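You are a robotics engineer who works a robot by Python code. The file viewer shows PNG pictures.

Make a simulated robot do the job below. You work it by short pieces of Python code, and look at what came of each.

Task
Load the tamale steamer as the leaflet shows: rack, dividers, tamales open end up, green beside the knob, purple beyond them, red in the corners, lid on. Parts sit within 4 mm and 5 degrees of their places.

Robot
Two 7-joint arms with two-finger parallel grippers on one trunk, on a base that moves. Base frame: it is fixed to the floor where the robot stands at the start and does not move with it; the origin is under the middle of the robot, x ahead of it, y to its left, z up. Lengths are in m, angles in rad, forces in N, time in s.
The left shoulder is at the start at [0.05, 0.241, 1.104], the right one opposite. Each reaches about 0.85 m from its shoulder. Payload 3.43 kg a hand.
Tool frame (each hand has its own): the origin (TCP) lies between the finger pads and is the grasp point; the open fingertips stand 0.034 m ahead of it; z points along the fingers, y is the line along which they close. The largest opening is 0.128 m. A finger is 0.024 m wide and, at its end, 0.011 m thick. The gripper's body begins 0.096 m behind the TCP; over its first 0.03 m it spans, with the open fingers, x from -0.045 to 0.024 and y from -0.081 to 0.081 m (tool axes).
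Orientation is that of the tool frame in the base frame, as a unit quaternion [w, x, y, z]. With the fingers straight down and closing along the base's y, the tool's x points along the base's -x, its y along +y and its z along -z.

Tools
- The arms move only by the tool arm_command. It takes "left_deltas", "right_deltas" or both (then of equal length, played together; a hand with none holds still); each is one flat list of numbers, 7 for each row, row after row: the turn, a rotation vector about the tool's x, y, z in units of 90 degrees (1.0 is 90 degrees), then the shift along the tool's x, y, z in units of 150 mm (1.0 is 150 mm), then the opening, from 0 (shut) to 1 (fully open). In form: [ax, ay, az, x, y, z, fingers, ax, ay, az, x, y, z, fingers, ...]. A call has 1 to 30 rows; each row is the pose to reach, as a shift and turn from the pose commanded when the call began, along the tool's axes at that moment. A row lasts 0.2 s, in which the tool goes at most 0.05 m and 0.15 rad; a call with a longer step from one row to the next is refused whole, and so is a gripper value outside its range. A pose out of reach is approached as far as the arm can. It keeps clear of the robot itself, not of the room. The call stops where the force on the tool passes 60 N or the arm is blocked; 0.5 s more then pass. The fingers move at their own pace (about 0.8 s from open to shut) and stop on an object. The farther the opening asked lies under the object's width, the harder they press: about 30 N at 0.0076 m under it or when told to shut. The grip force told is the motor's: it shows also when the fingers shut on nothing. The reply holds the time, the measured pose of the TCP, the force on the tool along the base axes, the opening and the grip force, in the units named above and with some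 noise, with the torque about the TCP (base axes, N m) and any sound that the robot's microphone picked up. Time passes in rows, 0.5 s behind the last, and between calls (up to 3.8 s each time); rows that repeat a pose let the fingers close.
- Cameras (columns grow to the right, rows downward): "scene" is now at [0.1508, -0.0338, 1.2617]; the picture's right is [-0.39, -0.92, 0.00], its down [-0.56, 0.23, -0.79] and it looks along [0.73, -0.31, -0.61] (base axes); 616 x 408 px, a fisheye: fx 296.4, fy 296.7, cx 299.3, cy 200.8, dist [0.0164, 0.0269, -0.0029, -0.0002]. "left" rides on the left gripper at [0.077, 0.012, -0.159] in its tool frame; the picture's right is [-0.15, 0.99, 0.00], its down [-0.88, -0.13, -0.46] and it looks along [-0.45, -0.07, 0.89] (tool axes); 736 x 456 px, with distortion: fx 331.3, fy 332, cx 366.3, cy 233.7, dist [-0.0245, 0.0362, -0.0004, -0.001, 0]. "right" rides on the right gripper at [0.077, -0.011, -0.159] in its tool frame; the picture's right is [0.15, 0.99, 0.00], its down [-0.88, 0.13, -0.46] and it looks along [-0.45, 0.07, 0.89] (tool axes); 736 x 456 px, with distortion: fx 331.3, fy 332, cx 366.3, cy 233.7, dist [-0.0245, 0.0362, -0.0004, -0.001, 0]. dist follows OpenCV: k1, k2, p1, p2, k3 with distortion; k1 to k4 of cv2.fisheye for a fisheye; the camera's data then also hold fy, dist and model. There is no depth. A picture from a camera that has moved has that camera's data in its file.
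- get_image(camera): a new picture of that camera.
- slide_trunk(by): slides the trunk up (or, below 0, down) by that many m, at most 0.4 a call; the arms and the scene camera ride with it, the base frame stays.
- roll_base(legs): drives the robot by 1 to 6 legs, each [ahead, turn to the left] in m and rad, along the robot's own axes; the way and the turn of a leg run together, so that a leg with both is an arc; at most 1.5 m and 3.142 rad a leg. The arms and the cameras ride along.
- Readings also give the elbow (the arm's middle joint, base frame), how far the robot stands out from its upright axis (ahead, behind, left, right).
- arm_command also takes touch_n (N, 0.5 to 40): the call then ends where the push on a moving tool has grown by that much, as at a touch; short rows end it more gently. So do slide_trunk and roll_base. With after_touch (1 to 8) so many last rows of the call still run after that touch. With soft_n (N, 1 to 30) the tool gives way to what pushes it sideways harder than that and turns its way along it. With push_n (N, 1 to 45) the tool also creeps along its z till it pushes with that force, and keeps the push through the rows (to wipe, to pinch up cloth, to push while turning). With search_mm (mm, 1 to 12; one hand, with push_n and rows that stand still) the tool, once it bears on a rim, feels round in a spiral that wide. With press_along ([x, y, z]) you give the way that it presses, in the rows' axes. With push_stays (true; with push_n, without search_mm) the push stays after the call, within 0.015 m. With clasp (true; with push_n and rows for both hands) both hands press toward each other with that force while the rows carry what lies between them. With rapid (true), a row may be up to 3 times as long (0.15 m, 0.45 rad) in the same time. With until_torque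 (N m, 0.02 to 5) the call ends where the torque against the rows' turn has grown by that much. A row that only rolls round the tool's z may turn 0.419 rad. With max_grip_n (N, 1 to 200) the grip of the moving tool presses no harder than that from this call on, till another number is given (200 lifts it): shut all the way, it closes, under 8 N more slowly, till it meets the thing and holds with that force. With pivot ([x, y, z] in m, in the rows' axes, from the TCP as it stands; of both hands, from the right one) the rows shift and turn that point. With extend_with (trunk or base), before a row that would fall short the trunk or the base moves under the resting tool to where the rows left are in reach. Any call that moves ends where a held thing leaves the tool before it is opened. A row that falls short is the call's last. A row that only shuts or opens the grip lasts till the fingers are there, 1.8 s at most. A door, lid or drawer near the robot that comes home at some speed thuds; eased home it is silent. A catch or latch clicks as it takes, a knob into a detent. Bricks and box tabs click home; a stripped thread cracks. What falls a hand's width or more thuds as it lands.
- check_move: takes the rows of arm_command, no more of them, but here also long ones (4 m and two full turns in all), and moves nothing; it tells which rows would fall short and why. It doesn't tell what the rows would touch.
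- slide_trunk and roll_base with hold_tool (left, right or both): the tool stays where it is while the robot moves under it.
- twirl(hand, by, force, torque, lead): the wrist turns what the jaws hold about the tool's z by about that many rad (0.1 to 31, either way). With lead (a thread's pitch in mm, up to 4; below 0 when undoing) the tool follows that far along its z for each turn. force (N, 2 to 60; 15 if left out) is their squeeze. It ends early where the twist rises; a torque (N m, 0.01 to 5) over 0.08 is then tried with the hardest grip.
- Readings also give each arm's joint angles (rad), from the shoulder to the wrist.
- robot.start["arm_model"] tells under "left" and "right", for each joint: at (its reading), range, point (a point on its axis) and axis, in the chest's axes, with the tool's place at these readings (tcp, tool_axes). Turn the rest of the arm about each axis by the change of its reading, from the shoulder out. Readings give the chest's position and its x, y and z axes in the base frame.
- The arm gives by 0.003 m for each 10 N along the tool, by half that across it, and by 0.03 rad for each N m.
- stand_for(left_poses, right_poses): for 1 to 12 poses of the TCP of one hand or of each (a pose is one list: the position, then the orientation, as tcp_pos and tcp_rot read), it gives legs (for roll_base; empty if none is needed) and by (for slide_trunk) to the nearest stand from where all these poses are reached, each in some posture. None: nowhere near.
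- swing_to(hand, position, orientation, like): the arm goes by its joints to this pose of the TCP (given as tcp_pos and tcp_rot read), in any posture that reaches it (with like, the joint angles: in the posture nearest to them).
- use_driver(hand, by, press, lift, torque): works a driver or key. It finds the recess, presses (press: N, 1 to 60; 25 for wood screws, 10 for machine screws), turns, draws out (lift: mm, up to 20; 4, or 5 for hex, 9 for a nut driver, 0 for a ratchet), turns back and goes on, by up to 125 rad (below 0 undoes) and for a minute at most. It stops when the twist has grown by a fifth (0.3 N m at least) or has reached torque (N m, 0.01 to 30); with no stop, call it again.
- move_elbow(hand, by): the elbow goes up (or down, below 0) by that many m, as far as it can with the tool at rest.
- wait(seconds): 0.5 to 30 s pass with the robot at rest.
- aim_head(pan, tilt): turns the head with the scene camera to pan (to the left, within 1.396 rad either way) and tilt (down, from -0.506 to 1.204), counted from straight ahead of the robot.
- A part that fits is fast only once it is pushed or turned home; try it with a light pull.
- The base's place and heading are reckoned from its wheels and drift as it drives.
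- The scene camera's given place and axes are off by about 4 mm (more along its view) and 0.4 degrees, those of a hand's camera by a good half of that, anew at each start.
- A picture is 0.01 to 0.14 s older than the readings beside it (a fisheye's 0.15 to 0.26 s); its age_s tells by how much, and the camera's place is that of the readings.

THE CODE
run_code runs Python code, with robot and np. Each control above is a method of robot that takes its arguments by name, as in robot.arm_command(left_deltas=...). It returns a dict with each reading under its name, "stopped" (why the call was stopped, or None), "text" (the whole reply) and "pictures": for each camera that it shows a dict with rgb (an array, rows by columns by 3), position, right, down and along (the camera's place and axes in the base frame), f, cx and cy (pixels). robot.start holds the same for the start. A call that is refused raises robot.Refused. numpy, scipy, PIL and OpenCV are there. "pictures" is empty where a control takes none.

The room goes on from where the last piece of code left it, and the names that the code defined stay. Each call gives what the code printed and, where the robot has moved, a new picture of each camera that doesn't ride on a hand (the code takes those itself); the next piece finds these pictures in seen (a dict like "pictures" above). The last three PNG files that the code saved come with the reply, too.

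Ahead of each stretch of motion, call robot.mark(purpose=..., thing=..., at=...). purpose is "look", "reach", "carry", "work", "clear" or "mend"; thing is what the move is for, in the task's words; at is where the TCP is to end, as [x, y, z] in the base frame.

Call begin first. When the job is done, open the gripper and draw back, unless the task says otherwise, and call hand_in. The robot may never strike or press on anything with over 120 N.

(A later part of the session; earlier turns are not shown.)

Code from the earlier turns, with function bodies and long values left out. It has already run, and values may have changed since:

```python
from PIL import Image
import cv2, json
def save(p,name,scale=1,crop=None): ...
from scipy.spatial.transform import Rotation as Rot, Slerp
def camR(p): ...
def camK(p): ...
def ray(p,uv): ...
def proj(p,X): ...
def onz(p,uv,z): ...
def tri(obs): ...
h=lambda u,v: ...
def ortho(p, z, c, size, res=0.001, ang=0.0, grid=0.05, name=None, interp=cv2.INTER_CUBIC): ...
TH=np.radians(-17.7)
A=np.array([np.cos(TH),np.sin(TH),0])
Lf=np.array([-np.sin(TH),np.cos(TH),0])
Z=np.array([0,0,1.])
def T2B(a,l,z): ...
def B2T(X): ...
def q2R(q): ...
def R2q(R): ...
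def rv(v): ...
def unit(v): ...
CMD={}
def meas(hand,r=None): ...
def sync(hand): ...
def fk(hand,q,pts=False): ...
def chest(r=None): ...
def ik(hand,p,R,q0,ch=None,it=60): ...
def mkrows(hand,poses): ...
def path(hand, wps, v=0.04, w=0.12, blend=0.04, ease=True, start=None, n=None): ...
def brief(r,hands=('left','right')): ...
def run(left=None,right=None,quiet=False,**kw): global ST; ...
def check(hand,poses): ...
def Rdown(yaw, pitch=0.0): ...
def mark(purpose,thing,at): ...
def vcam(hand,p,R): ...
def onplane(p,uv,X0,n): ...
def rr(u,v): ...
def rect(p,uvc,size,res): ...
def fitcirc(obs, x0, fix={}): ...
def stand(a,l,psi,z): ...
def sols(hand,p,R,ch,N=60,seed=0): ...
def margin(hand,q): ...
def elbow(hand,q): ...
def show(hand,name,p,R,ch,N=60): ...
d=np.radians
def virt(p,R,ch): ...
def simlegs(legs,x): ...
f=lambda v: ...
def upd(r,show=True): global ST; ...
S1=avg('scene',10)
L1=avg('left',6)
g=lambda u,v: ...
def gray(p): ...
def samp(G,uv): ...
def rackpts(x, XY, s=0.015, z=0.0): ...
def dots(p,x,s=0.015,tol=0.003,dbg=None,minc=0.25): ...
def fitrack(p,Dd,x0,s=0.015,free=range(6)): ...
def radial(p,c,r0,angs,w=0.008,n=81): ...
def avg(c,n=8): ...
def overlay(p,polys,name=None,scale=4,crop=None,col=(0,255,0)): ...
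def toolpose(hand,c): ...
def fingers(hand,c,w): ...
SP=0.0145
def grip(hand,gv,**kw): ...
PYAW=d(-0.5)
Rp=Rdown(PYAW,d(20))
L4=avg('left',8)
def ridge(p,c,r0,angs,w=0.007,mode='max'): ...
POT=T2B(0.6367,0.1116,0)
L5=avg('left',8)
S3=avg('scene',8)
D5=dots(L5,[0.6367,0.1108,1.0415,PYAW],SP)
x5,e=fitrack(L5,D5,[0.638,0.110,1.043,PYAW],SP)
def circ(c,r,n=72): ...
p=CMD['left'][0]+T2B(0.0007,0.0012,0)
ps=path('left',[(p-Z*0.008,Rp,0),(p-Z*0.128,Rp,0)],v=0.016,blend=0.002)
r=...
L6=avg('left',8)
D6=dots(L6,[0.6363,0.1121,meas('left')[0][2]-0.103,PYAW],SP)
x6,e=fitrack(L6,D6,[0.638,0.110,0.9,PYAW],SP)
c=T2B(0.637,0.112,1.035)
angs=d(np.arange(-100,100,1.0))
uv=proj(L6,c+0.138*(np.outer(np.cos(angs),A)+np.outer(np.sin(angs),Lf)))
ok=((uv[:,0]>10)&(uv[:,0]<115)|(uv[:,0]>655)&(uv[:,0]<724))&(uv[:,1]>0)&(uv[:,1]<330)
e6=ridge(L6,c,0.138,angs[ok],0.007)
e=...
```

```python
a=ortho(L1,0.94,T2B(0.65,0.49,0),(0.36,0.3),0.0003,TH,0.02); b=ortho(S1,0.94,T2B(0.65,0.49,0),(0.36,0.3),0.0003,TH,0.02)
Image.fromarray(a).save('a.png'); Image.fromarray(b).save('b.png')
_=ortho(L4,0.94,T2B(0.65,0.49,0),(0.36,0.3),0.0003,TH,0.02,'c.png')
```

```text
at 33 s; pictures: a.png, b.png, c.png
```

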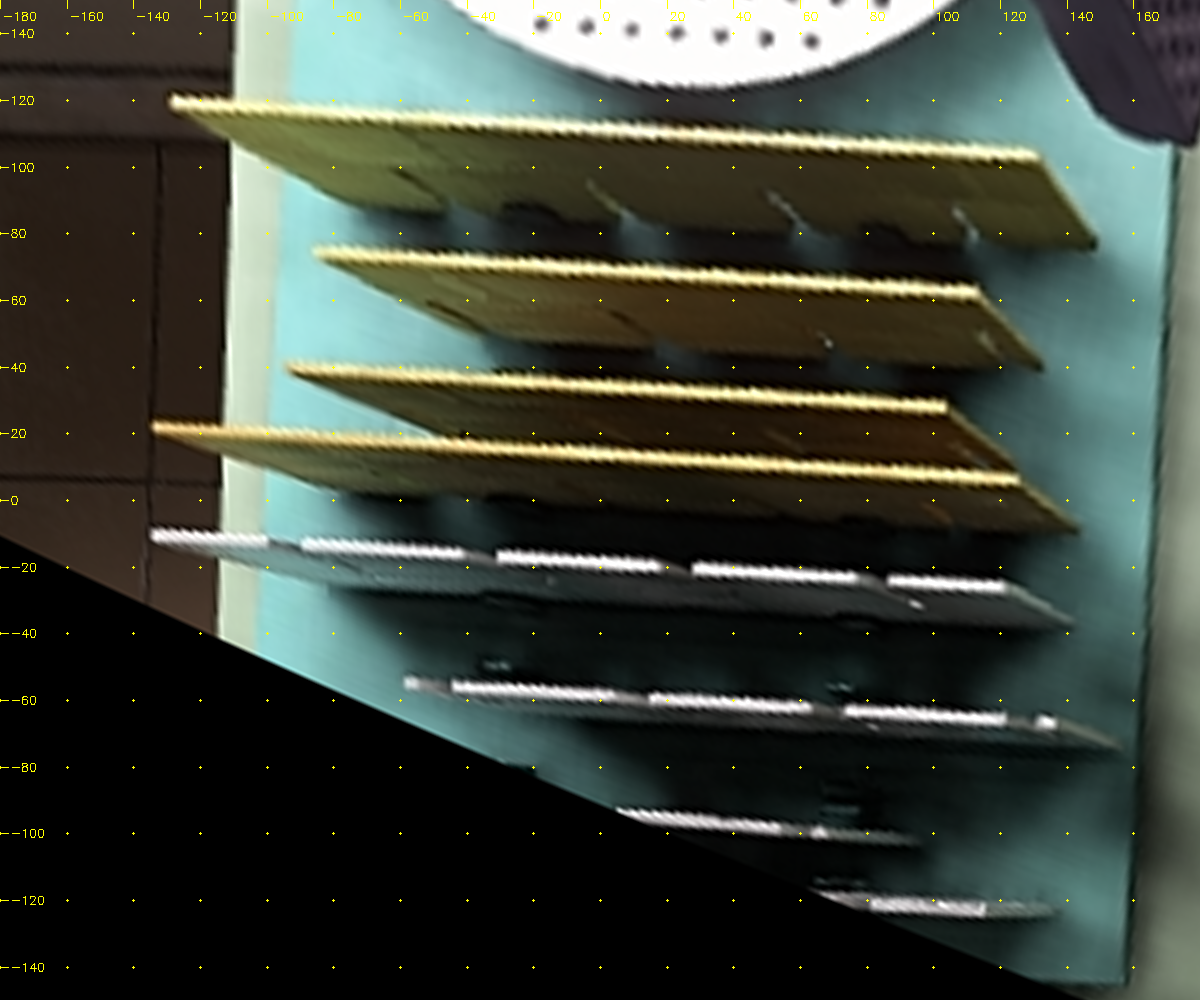

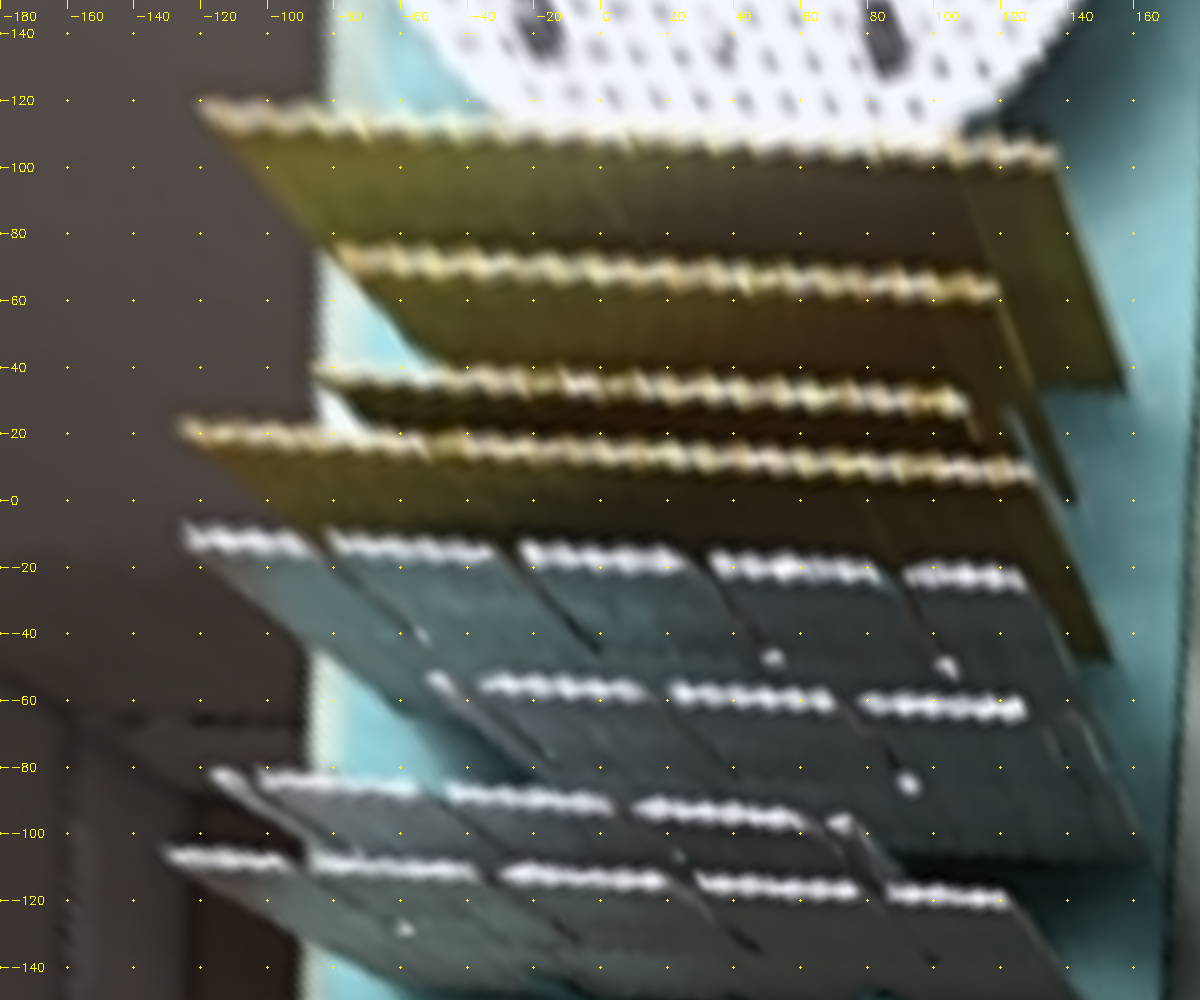

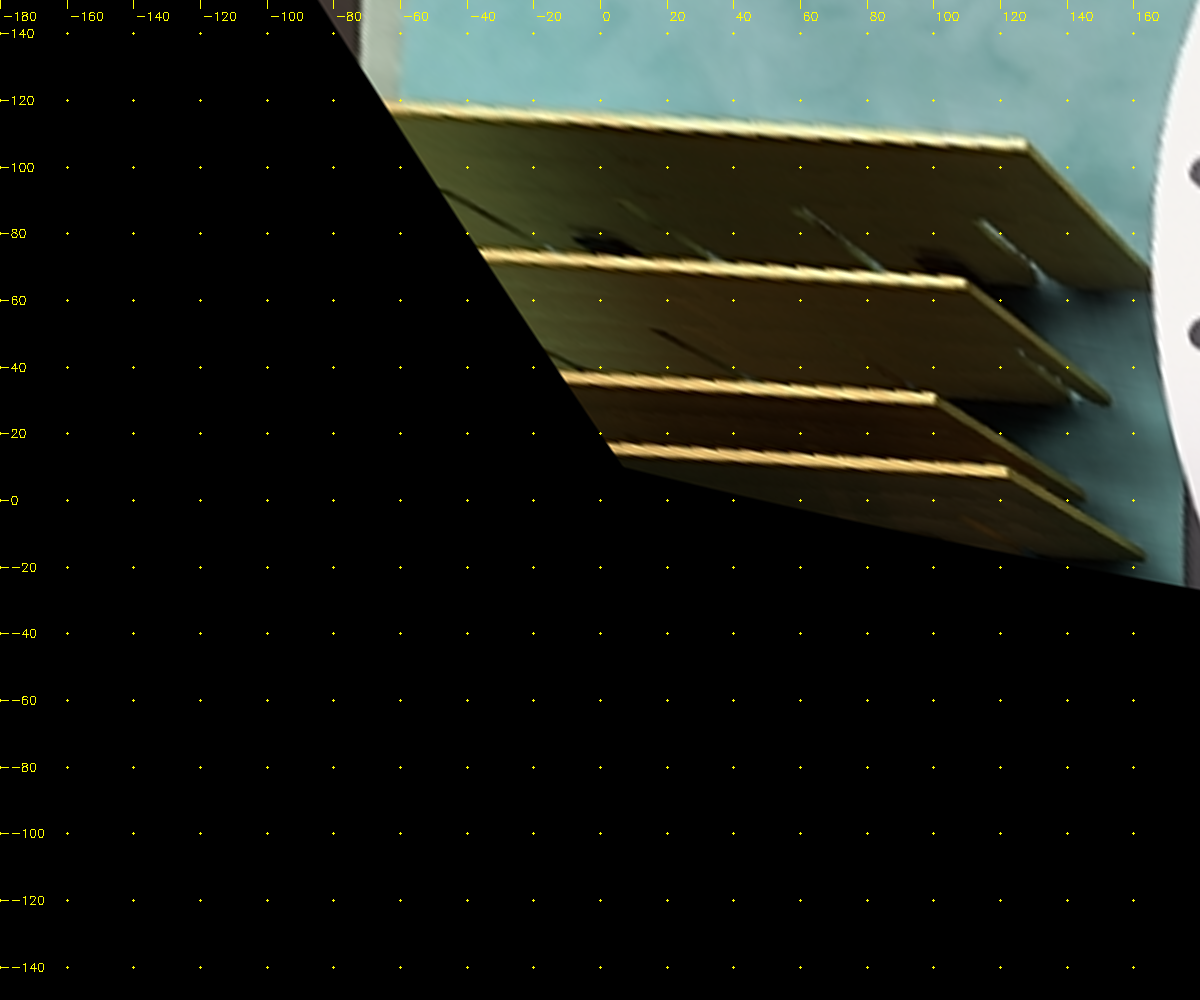

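```python
RACK=x6.copy(); RACK[4:]=0
SYAW=d(-3.3)
def G(w): return w/0.128
p0,R0,_=CMD['left']
mark('clear','rack',p0+Z*0.1)
run(left=[(p0,R0,G(0.05))],quiet=True)
Rs=Rdown(SYAW-np.pi/2); pre=T2B(0.63,0.462,1.045)
mark('reach','long steel divider',T2B(0.63,0.462,0.953))
ps=path('left',[(p0+Z*0.03,R0,G(0.055)),(p0+Z*0.11+Lf*0.02,Rdown(d(-15),d(15)),G(0.06)),(T2B(0.63,0.33,1.11),Rdown(d(-70),d(3)),G(0.06)),(pre,Rs,G(0.06))],blend=0.04)
print(len(ps),check('left',ps))
r=run(left=ps)
L7=avg('left',8); save(L7,'a.png',2)
_=ortho(L7,0.944,T2B(0.62,0.49,0),(0.32,0.28),0.00025,TH,0.02,'b.png')
```

```text
17 every row is in reach
t=37.9 stopped=None
 left T=[0.6293 0.4616 1.0434] err=[-0.7 -0.4 -1.6] mm [-0.02  0.16  0.22] deg F=[ 0.3  0.5 -0.1] Tq=[-0.02  0.02  0.  ] w=0.0595 gf=0.1 q=[2.112, 1.283, -1.97, 1.969, 1.756, -1.627, -0.737]
  left joints allow a turn about the tool's z of: [2.269, -3.665]
at 38 s; pictures: scene, a.png, b.png
```

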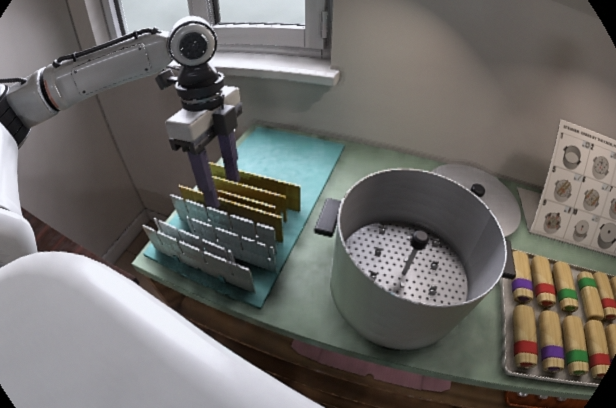

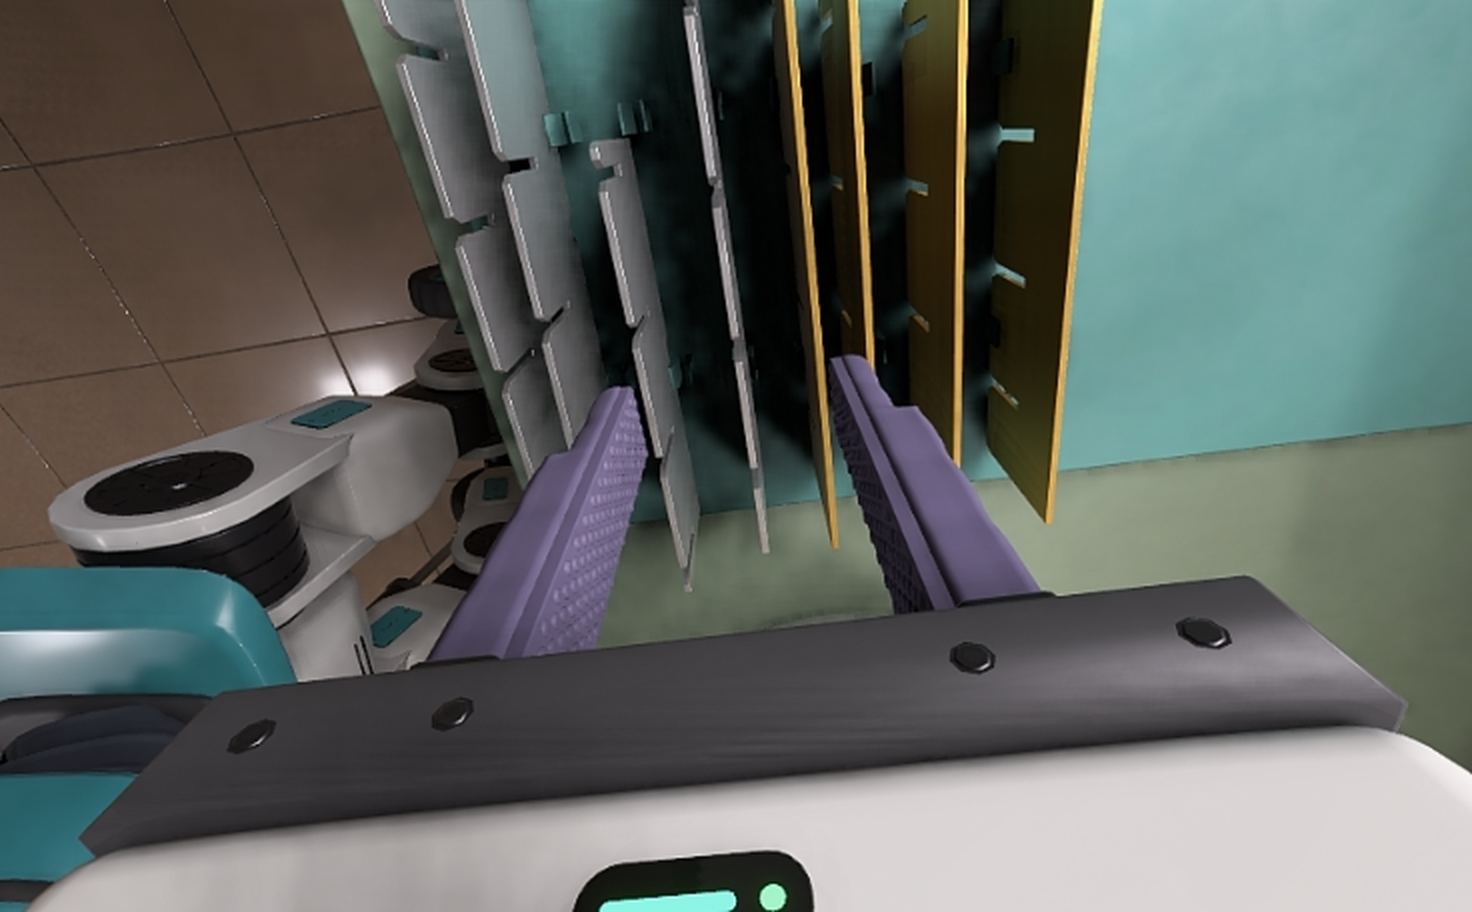

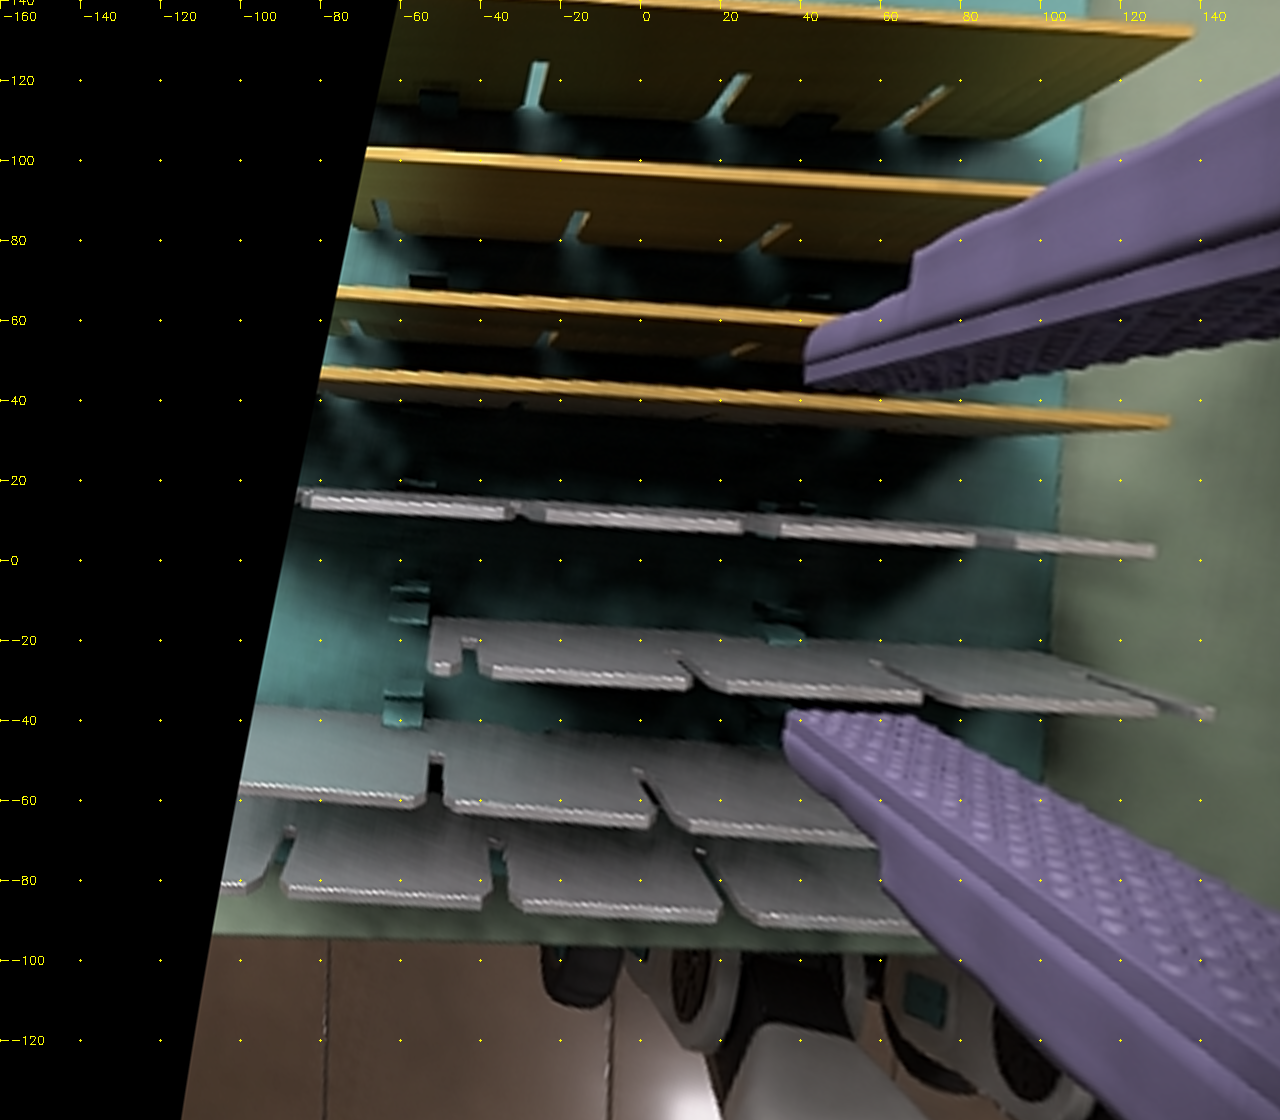

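```python
def cambias(hand,c):
    p,R=toolpose(hand,c); return p-CMD[hand][0], Rot.from_matrix(R@CMD[hand][1].T).as_rotvec()
b,br=cambias('left',L7); print(B2T(b),np.degrees(B2T(br)))
pg=T2B(0.6284,0.456,0.958)-b; Rs=Rdown(d(-3.4)-np.pi/2)
ps=path('left',[(pg+Z*0.045,Rs,G(0.014))],v=0.012)+path('left',[(pg,Rs,G(0.014))],v=0.02,start=(pg+Z*0.045,Rs,G(0.014)))
r=run(left=ps)
L8=avg('left',6)
grip('left',0)
L9=avg('left',6)
a=overlay(L8,fingers('left',L8,0.014),None,3,(260,0,480,330)); b=overlay(L9,fingers('left',L9,0.003),None,3,(260,0,480,330))
Image.fromarray(np.hstack([a,b])).save('a.png')
```

```text
[-0.0026 -0.0011 -0.0024] [ 0.029  -0.0003  0.4923]
t=40.0 stopped=None
 left T=[0.6302 0.4579 0.9591] err=[-0.8  0.8 -1.3] mm [0.19 0.43 0.32] deg F=[-0.1  0.3  0.3] Tq=[-0.03  0.    0.  ] w=0.0135 gf=0.0 q=[1.958, 1.269, -2.073, 1.984, 1.627, -1.412, -0.717]
  left joints allow a turn about the tool's z of: [2.269, -3.665]
t=40.8 stopped=None
 left T=[0.6292 0.4578 0.9599] err=[-1.8  0.7 -0.5] mm [ 0.25 -0.05  0.16] deg F=[-0.8 -0.5  0.1] Tq=[-0.01  0.08 -0.08] w=0.0027 gf=30.2 q=[1.96, 1.272, -2.073, 1.995, 1.618, -1.41, -0.71]
  left_mean force: [-0.28, 0.07, 0.23] | right_mean force: [0.09, 0.01, 0.1] | left joints allow a turn about the tool's z of: [2.269, -3.665]
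at 41 s; pictures: scene, a.png
```

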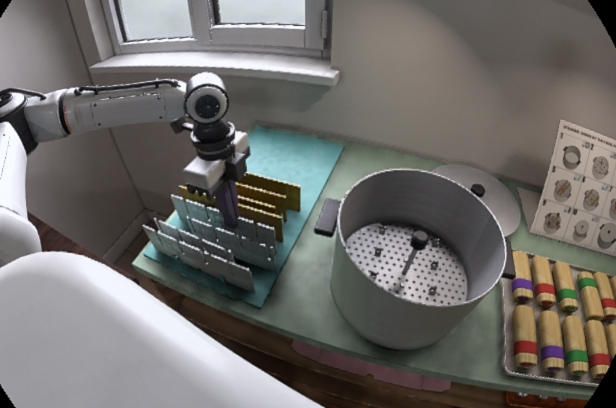

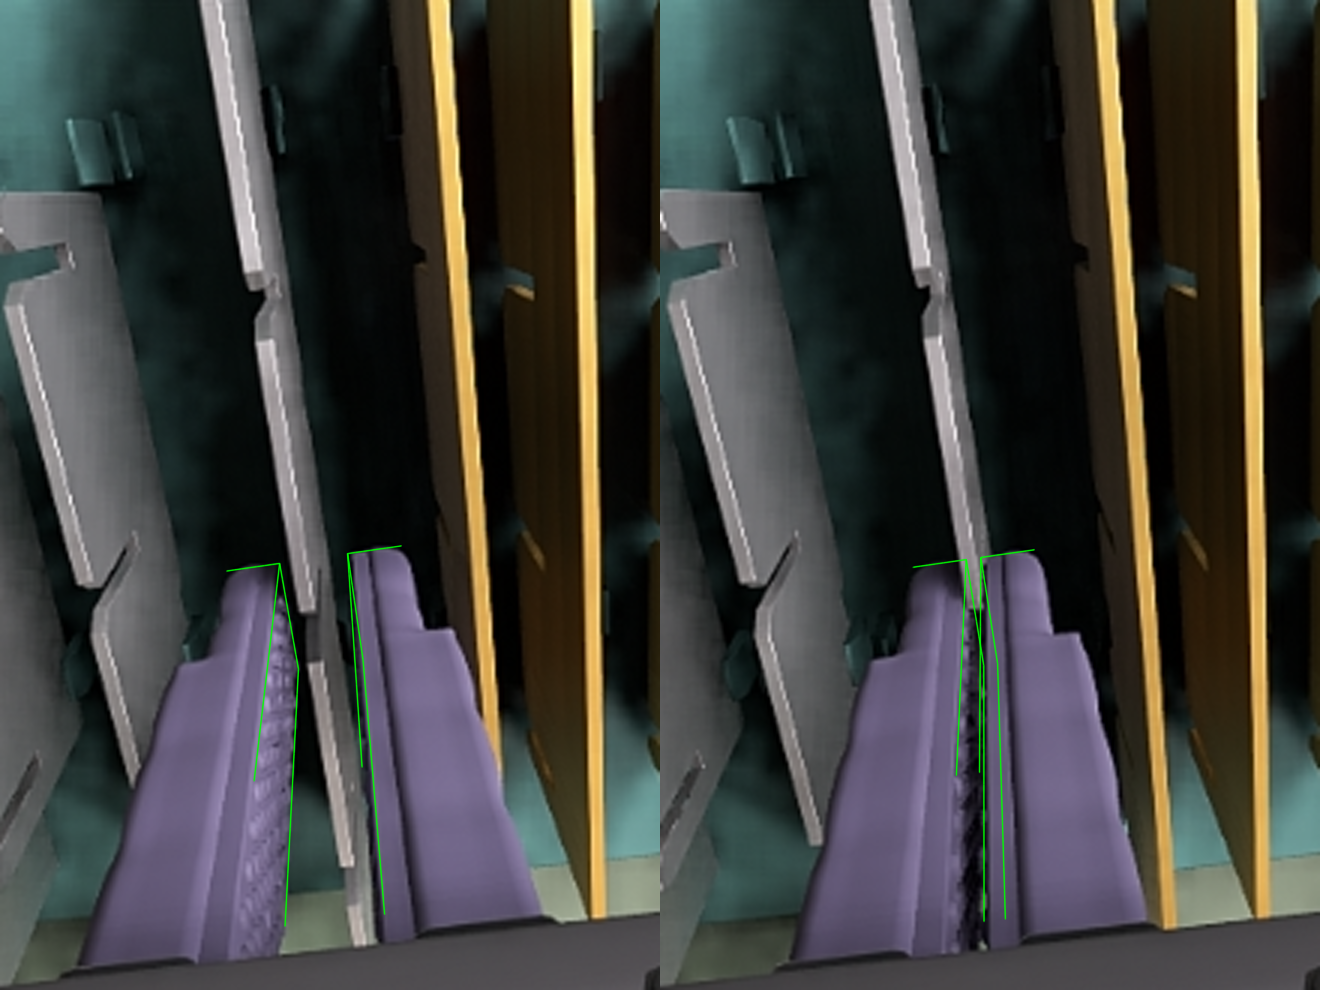

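```python
PC=0.058
def rk(al): return rackpts(RACK,[al])[0]
Rd=Rdown(RACK[3]-np.pi/2-d(0.2))
pt=rk((PC/2,-0.035,0.099))
mark('carry','long steel divider',pt)
p0=CMD['left'][0]; b0=T2B(-0.002,0,-0.0015)
ps=path('left',[(p0+Z*0.06,Rs,0),(p0+Z*0.195-Lf*0.02,Rs,0),(pt-b0+Z*0.16,Rd,0)],v=0.035,blend=0.04)
print(len(ps),check('left',ps))
r=run(left=ps)
L10=avg('left',8); save(L10,'a.png',2)
def seerack(c,x0=None,tol=0.004):
    x0=RACK if x0 is None else x0
    D=dots(c,x0,SP,tol); x,e=fitrack(c,D,x0,SP); D=dots(c,x,SP,0.002); x,e=fitrack(c,D,x,SP)
    print('rack',len(D),x[:3],np.degrees(x[3:]).round(2),round(e,2)); return x
x10=seerack(L10)
```

```text
18 every row is in reach
t=44.9 stopped=None
 left T=[0.6694 0.0758 1.1531] err=[ 0.7  0.1 -1.2] mm [-0.12  0.23  0.28] deg F=[-0.4 -0.2 -1.6] Tq=[-0.07  0.01 -0.03] w=0.0027 gf=29.7 q=[2.046, 0.019, -1.789, 0.984, 2.08, -1.67, -0.417]
  left joints allow a turn about the tool's z of: [2.618, -3.665]
rack 183 [0.6384 0.1087 0.8937] [-0.7  -0.23 -0.18] 0.07
at 45 s; pictures: scene, a.png
```

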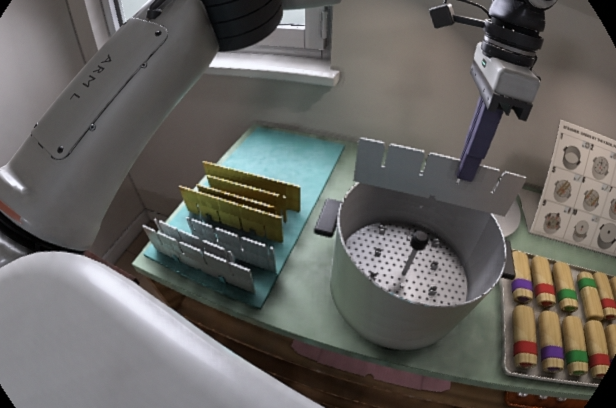

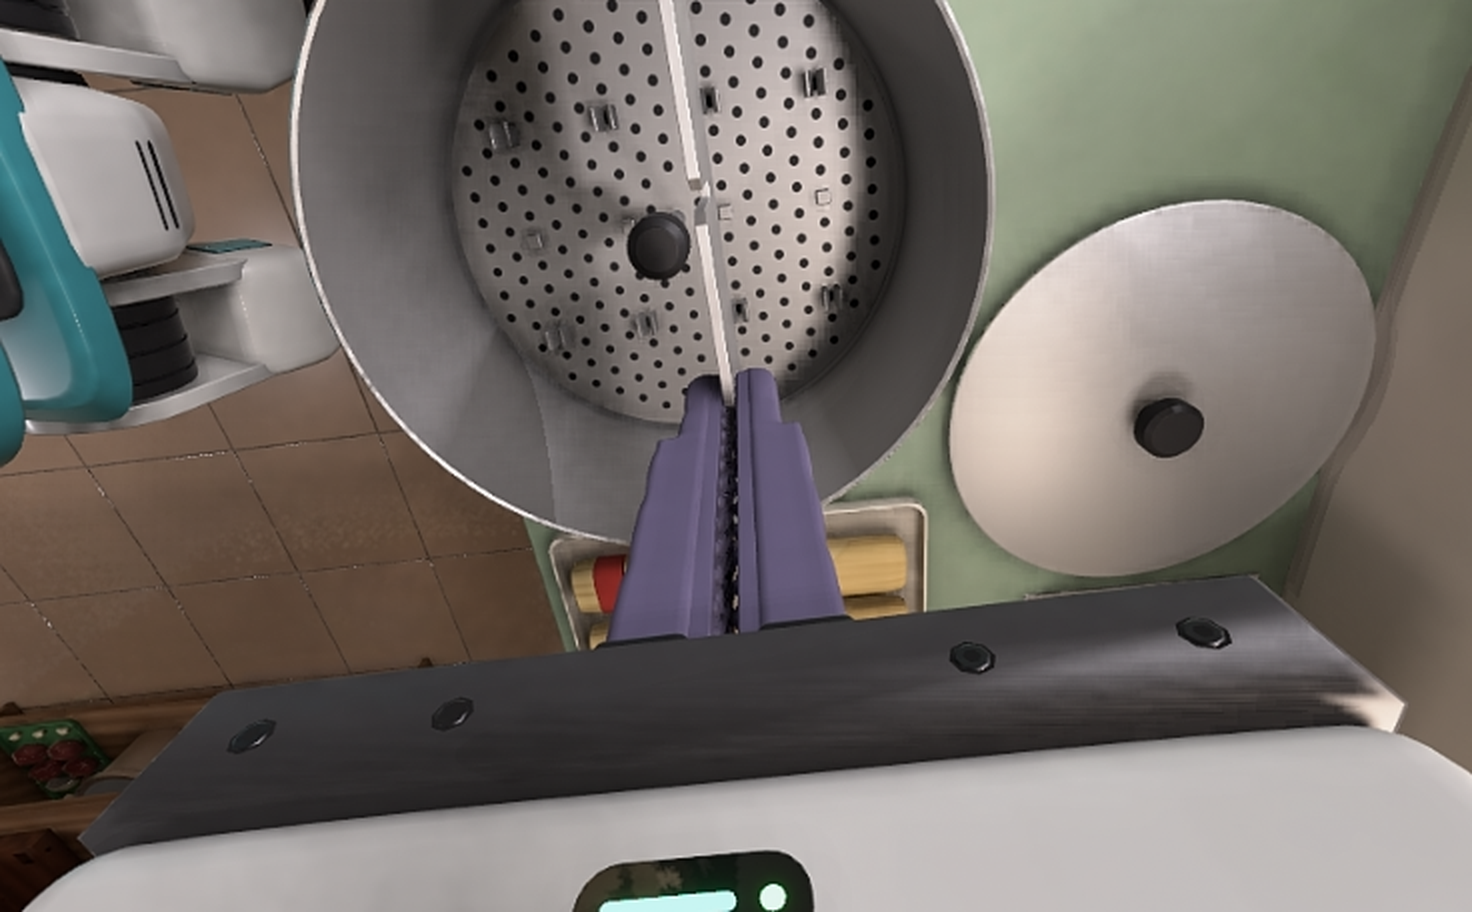

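```python
def rackR(x): return rv(Z*TH)@rv([x[4],x[5],0])@rv(Z*x[3])
def incam(c,x):
    # camera in the rack's own frame (a',l',z over the disc)
    R=rackR(x); o=T2B(*x[:3]); k=dict(c)
    k['position']=R.T@(c['position']-o)
    for n_ in('right','down','along'): k[n_]=R.T@c[n_]
    return k
def planeview(c,o,ex,ey,xr,yr,res,grid=0.01,name=None,gain=1.):
    xs=np.arange(xr[0],xr[1],res); ys=np.arange(yr[1],yr[0],-res); uu,vv=np.meshgrid(xs,ys)
    uv=proj(c,(np.array(o)+uu[...,None]*np.array(ex)+vv[...,None]*np.array(ey)).reshape(-1,3)).reshape(*uu.shape,2).astype(np.float32)
    im=np.clip(cv2.remap(np.asarray(c['rgb'],np.float32),uv[...,0],uv[...,1],cv2.INTER_CUBIC)*gain,0,255).astype(np.uint8).copy()
    if grid:
        gx=np.arange(np.ceil(xr[0]/grid),xr[1]/grid)*grid; gy=np.arange(np.ceil(yr[0]/grid),yr[1]/grid)*grid
        for x in gx:
            u=int(round((x-xr[0])/res)); cv2.putText(im,'%g'%round(x*1000),(u-6,12),0,0.38,(255,255,0),1)
            for y in gy: cv2.circle(im,(u,int(round((yr[1]-y)/res))),1,(0,255,0),-1)
        for y in gy: cv2.putText(im,'%g'%round(y*1000),(2,int(round((yr[1]-y)/res))+4),0,0.38,(255,255,0),1)
    if name: Image.fromarray(im).save(name)
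    return im
S4=avg('scene',12)
p,R=toolpose('left',L10); print('tool in rack',rackR(x10).T@(p-T2B(*x10[:3])),np.degrees(Rot.from_matrix(rackR(x10).T@R@(rv(Z*-np.pi/2)@np.diag([-1.,1,-1])).T).as_rotvec()))
planeview(S4,p,R[:,0]*-1,-R[:,2],(-0.18,0.11),(-0.12,0.01),0.0002,0.01,'a.png')
a=planeview(L10,p+R[:,2]*0.009,R[:,0],R[:,1],(0.0,0.11),(-0.012,0.014),0.00008,0.005)
b=planeview(L10,p+R[:,2]*0.099,R[:,0],R[:,1],(0.0,0.11),(-0.012,0.014),0.00008,0.005)
K=incam(L10,x10)
c_=planeview(K,[0,0,0.012],[0,1,0],[1,0,0],(-0.003,0.107),(0.01,0.1),0.00008,0.005)
Image.fromarray(np.vstack([a,b])).save('b.png'); Image.fromarray(c_).save('c.png')
```

```text
tool in rack [ 0.0311 -0.0346  0.2603] [-0.0026  0.2617  0.2813]
at 45 s; pictures: a.png, b.png, c.png
```

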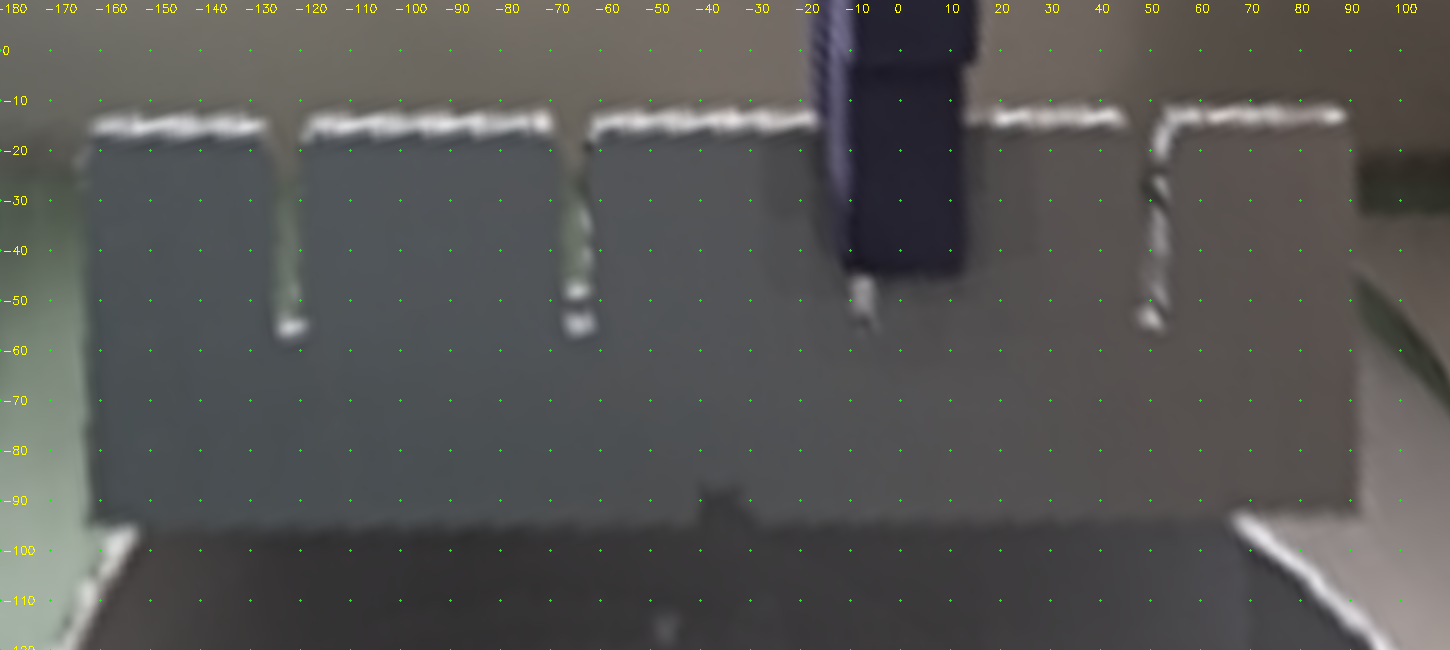

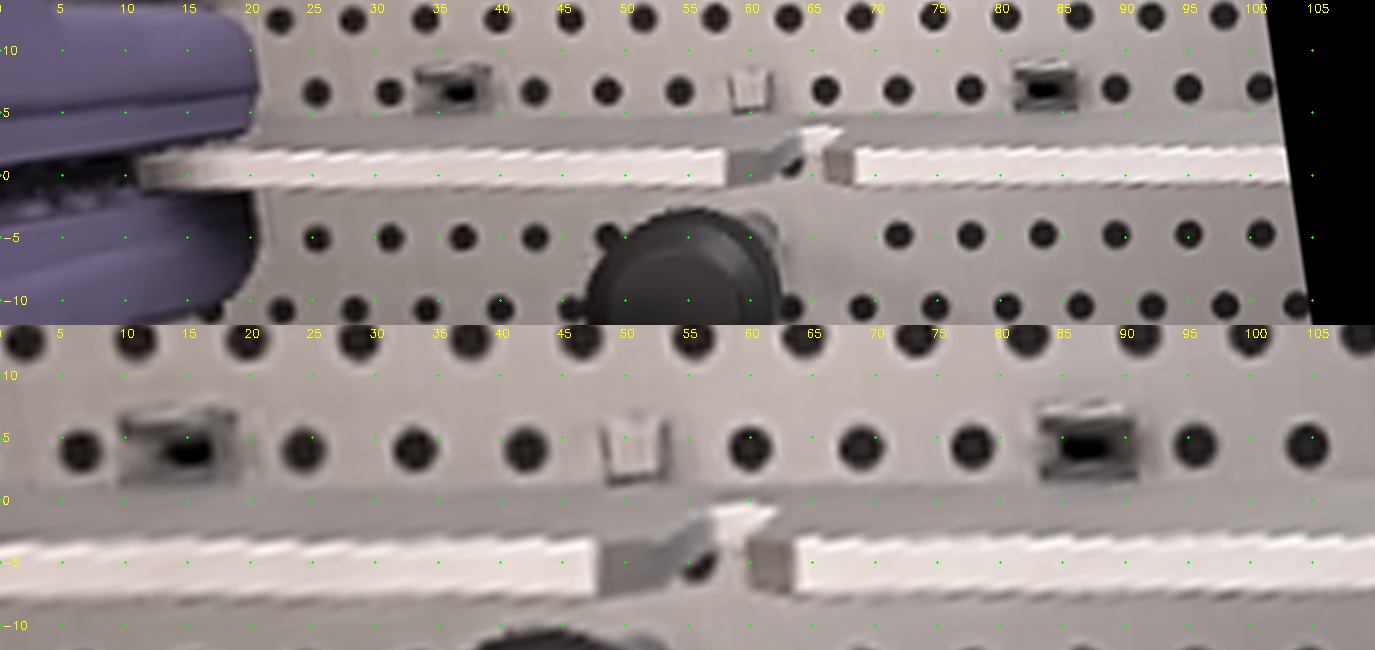

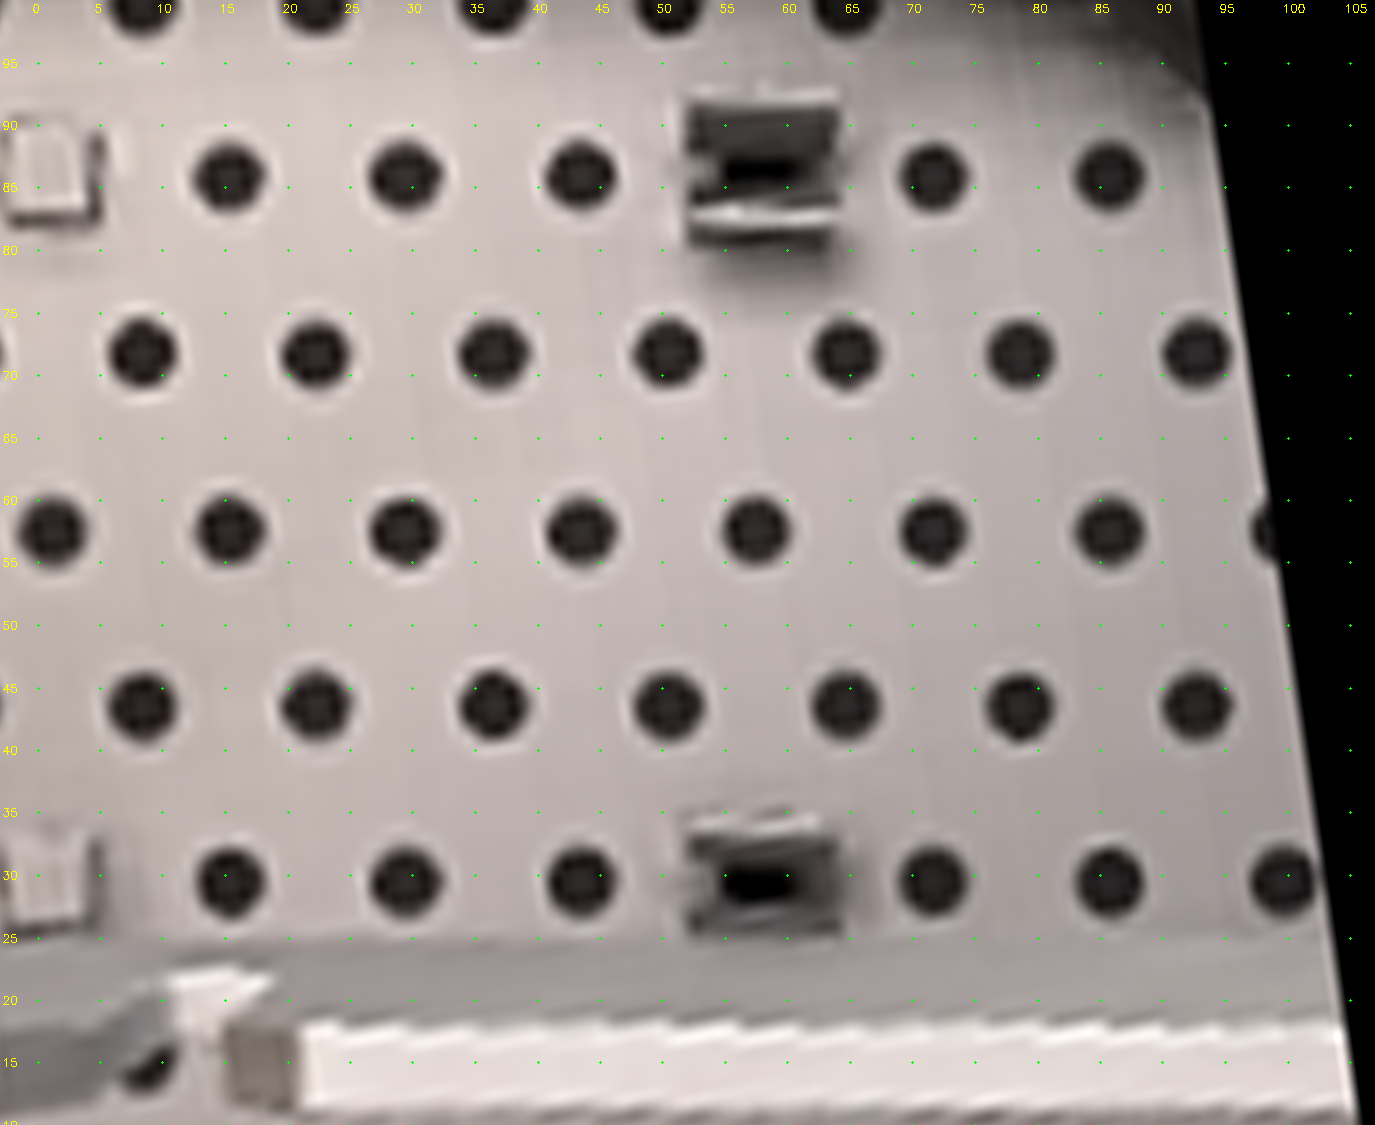

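```python
def toolin(hand,c,x):
    p,R=toolpose(hand,c); Rr_=rackR(x); return Rr_.T@(p-T2B(*x[:3])),Rr_.T@R
def platepose(c,x,xc,zb,y0=-0.0001,sl=0.003):
    p,R=toolin('left',c,x)
    B=p+R@np.array([xc,y0+sl*(xc-0.05),zb]); e=R@unit([1,sl,0])
    return B,e,R
def platefix(c,x,xc,zb,target,along,h_,**kw):
    # command pose that puts the plate's bottom middle at target (a',l') and h_ over the disc
    B,e,R=platepose(c,x,xc,zb,**kw)
    yaw=np.arctan2(e[0]*along[1]-e[1]*along[0],e[0]*along[0]+e[1]*along[1])
    dR=rv([0,0,yaw]); e2=dR@e; dR=rv(np.cross(e2,[along[0],along[1],0]))@dR
    print('plate bottom',(B*1000).round(2),'yaw err',round(-np.degrees(yaw),2),'slope',round(np.degrees(e[2]),2),'lean',round(np.degrees(R[2,1]),2))
    p,_=toolin('left',c,x); pn=np.array([target[0],target[1],h_])+dR@(p-B)
    Rr_=rackR(RACK); pc,Rc,gc=CMD['left']
    return pc+Rr_@(pn-p),Rr_@dR@Rr_.T@Rc
p,R=platefix(L10,x10,0.0341,0.0905,(PC/2,0),(0,1),0.028)
p0=CMD['left'][0]
ps=path('left',[(np.r_[p[:2],p0[2]-0.015],R,0),(p,R,0)],v=0.025,blend=0.005)
r=run(left=ps)
L11=avg('left',8); x11=seerack(L11)
p,R=platefix(L11,x11,0.0341,0.0905,(PC/2,0),(0,1),0.0)
def plateview(c,x,zt=0.0105,name='b.png'):
    p,R=toolpose('left',c)
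    a=planeview(c,p+R[:,2]*zt,R[:,0],R[:,1],(0.0,0.11),(-0.012,0.014),0.00008,0.005)
    b=planeview(c,p+R[:,2]*(zt+0.08),R[:,0],R[:,1],(0.0,0.11),(-0.012,0.014),0.00008,0.005)
    Image.fromarray(np.vstack([a,b])).save(name)
plateview(L11,x11); save(L11,'a.png',2)
```

```text
plate bottom [ 30.37  -0.47 169.78] yaw err 0.11 slope -0.0 lean -0.26
t=46.8 stopped=None
 left T=[0.6679 0.0765 1.0119] err=[ 0.5  0.3 -0.6] mm [-0.28  0.21  0.39] deg F=[-0.1 -0.3 -1.3] Tq=[-0.06  0.    0.02] w=0.0027 gf=29.6 q=[1.848, 0.073, -1.904, 1.19, 1.953, -1.396, -0.318]
  left joints allow a turn about the tool's z of: [2.618, -3.665]
rack 152 [0.6369 0.1084 0.8927] [-0.56 -0.05 -0.12] 0.1
plate bottom [29.43  0.59 27.92] yaw err 0.1 slope -0.1 lean -0.2
at 47 s; pictures: scene, b.png, a.png
```

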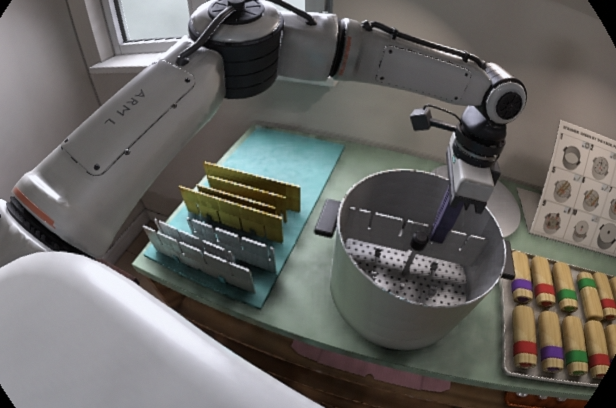

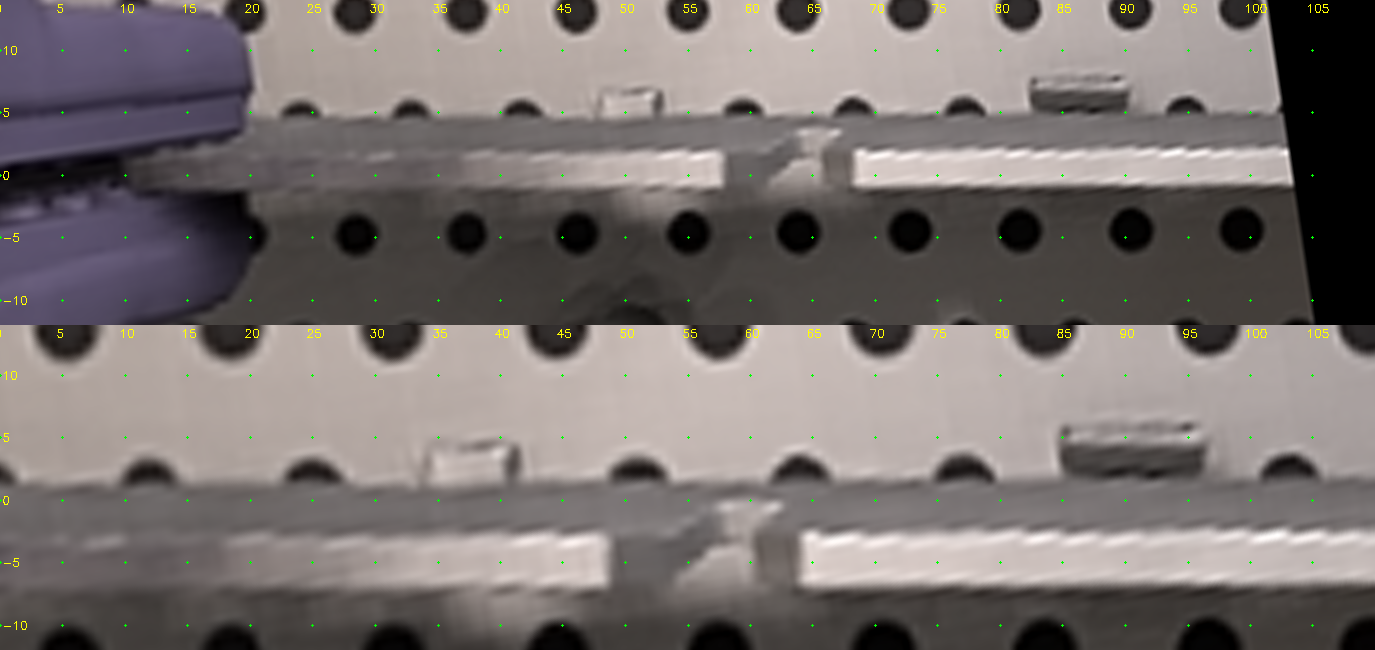

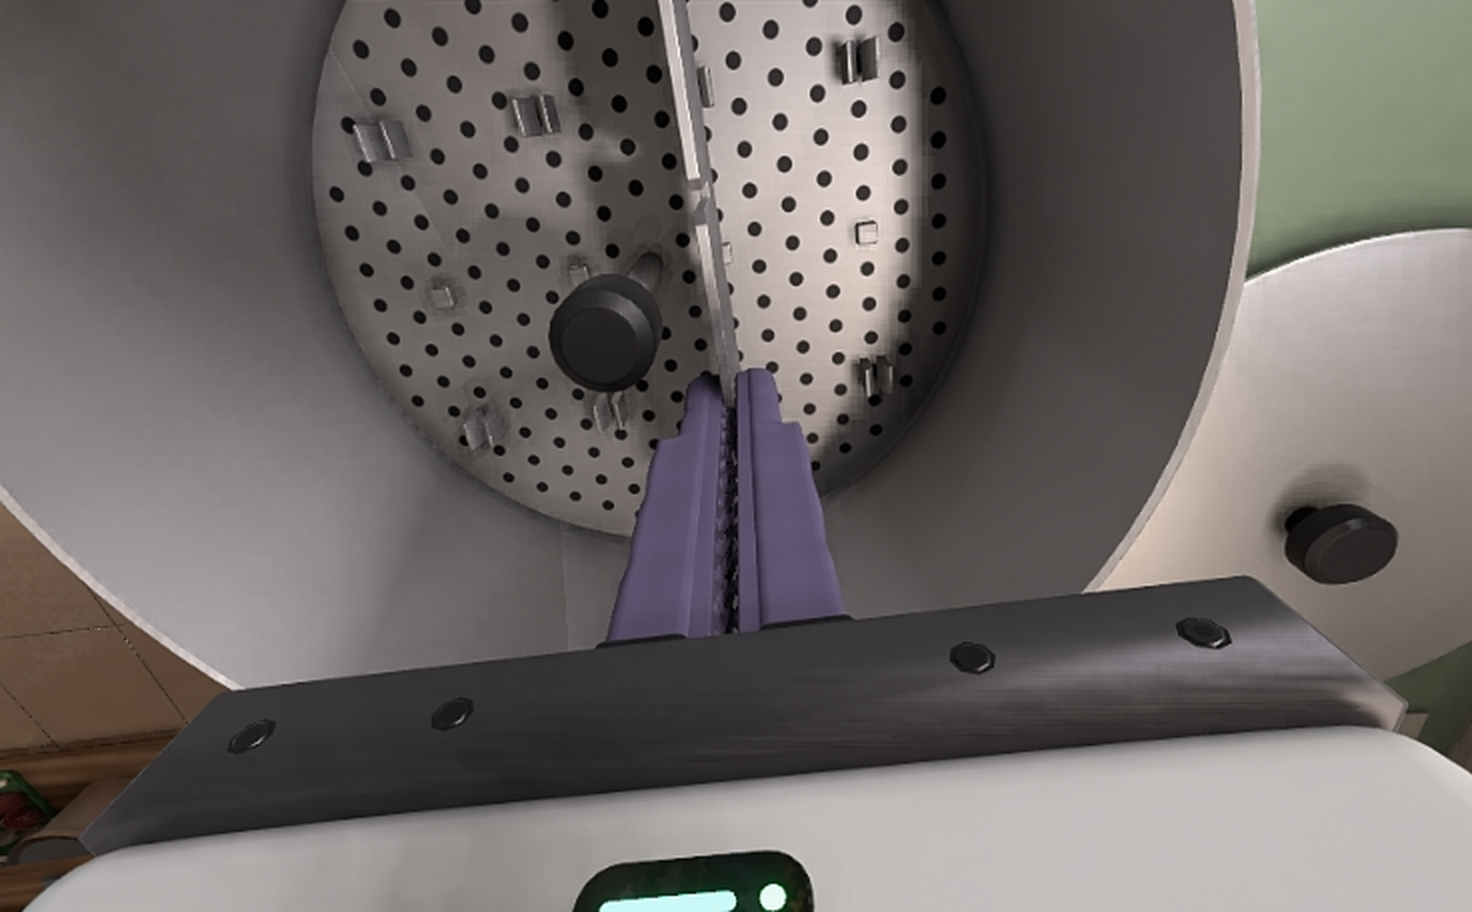

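```python
def down_touch(hand,p,R,gv,n_=5,step=0.004,lead=0.004):
    p0=CMD[hand][0].copy()
    mid=np.r_[p[:2],p0[2]-lead]
    ps=[(mid,R,gv)]+path(hand,[(p,R,gv)],v=step,ease=False,start=(mid,R,gv))
    bias=meas(hand)[0]-p0
    r=run(**{hand:ps},touch_n=n_)
    if r['stopped']:
        CMD[hand]=[np.r_[p[:2],meas(hand)[0][2]-bias[2]],R,gv]
    return r
mark('work','long steel divider',p)
r=down_touch('left',p-Z*0.005,R,0,5)
L12=avg('left',8); x12=seerack(L12)
_=platefix(L12,x12,0.0341,0.0905,(PC/2,0),(0,1),0.0)
plateview(L12,x12)
```

```text
t=49.2 stopped=stopped in row 9 (left hand): the force on the tool changed by as much as was asked; the commanded pose now lies on the row's line, as far along as the tool got
 left T=[0.6664 0.0763 0.9832] err=[-0.4  0.9  3.7] mm [ 0.17 -0.2   0.  ] deg F=[ 0.7 -0.7  0.6] Tq=[0.13 0.01 0.01] w=0.0027 gf=30.3 q=[1.82, 0.061, -1.943, 1.201, 1.936, -1.346, -0.312]
  left joints allow a turn about the tool's z of: [2.618, -3.491] | stopped in row 9 (left hand): the force on the tool changed by as much as was asked; the commanded pose now lies on the row's line, as far along as the tool got
rack 145 [0.6374 0.1097 0.8927] [-0.66 -0.01 -0.15] 0.1
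plate bottom [28.88  0.05 -0.14] yaw err -0.31 slope 0.24 lean 0.16
at 49 s; pictures: scene, b.png
```

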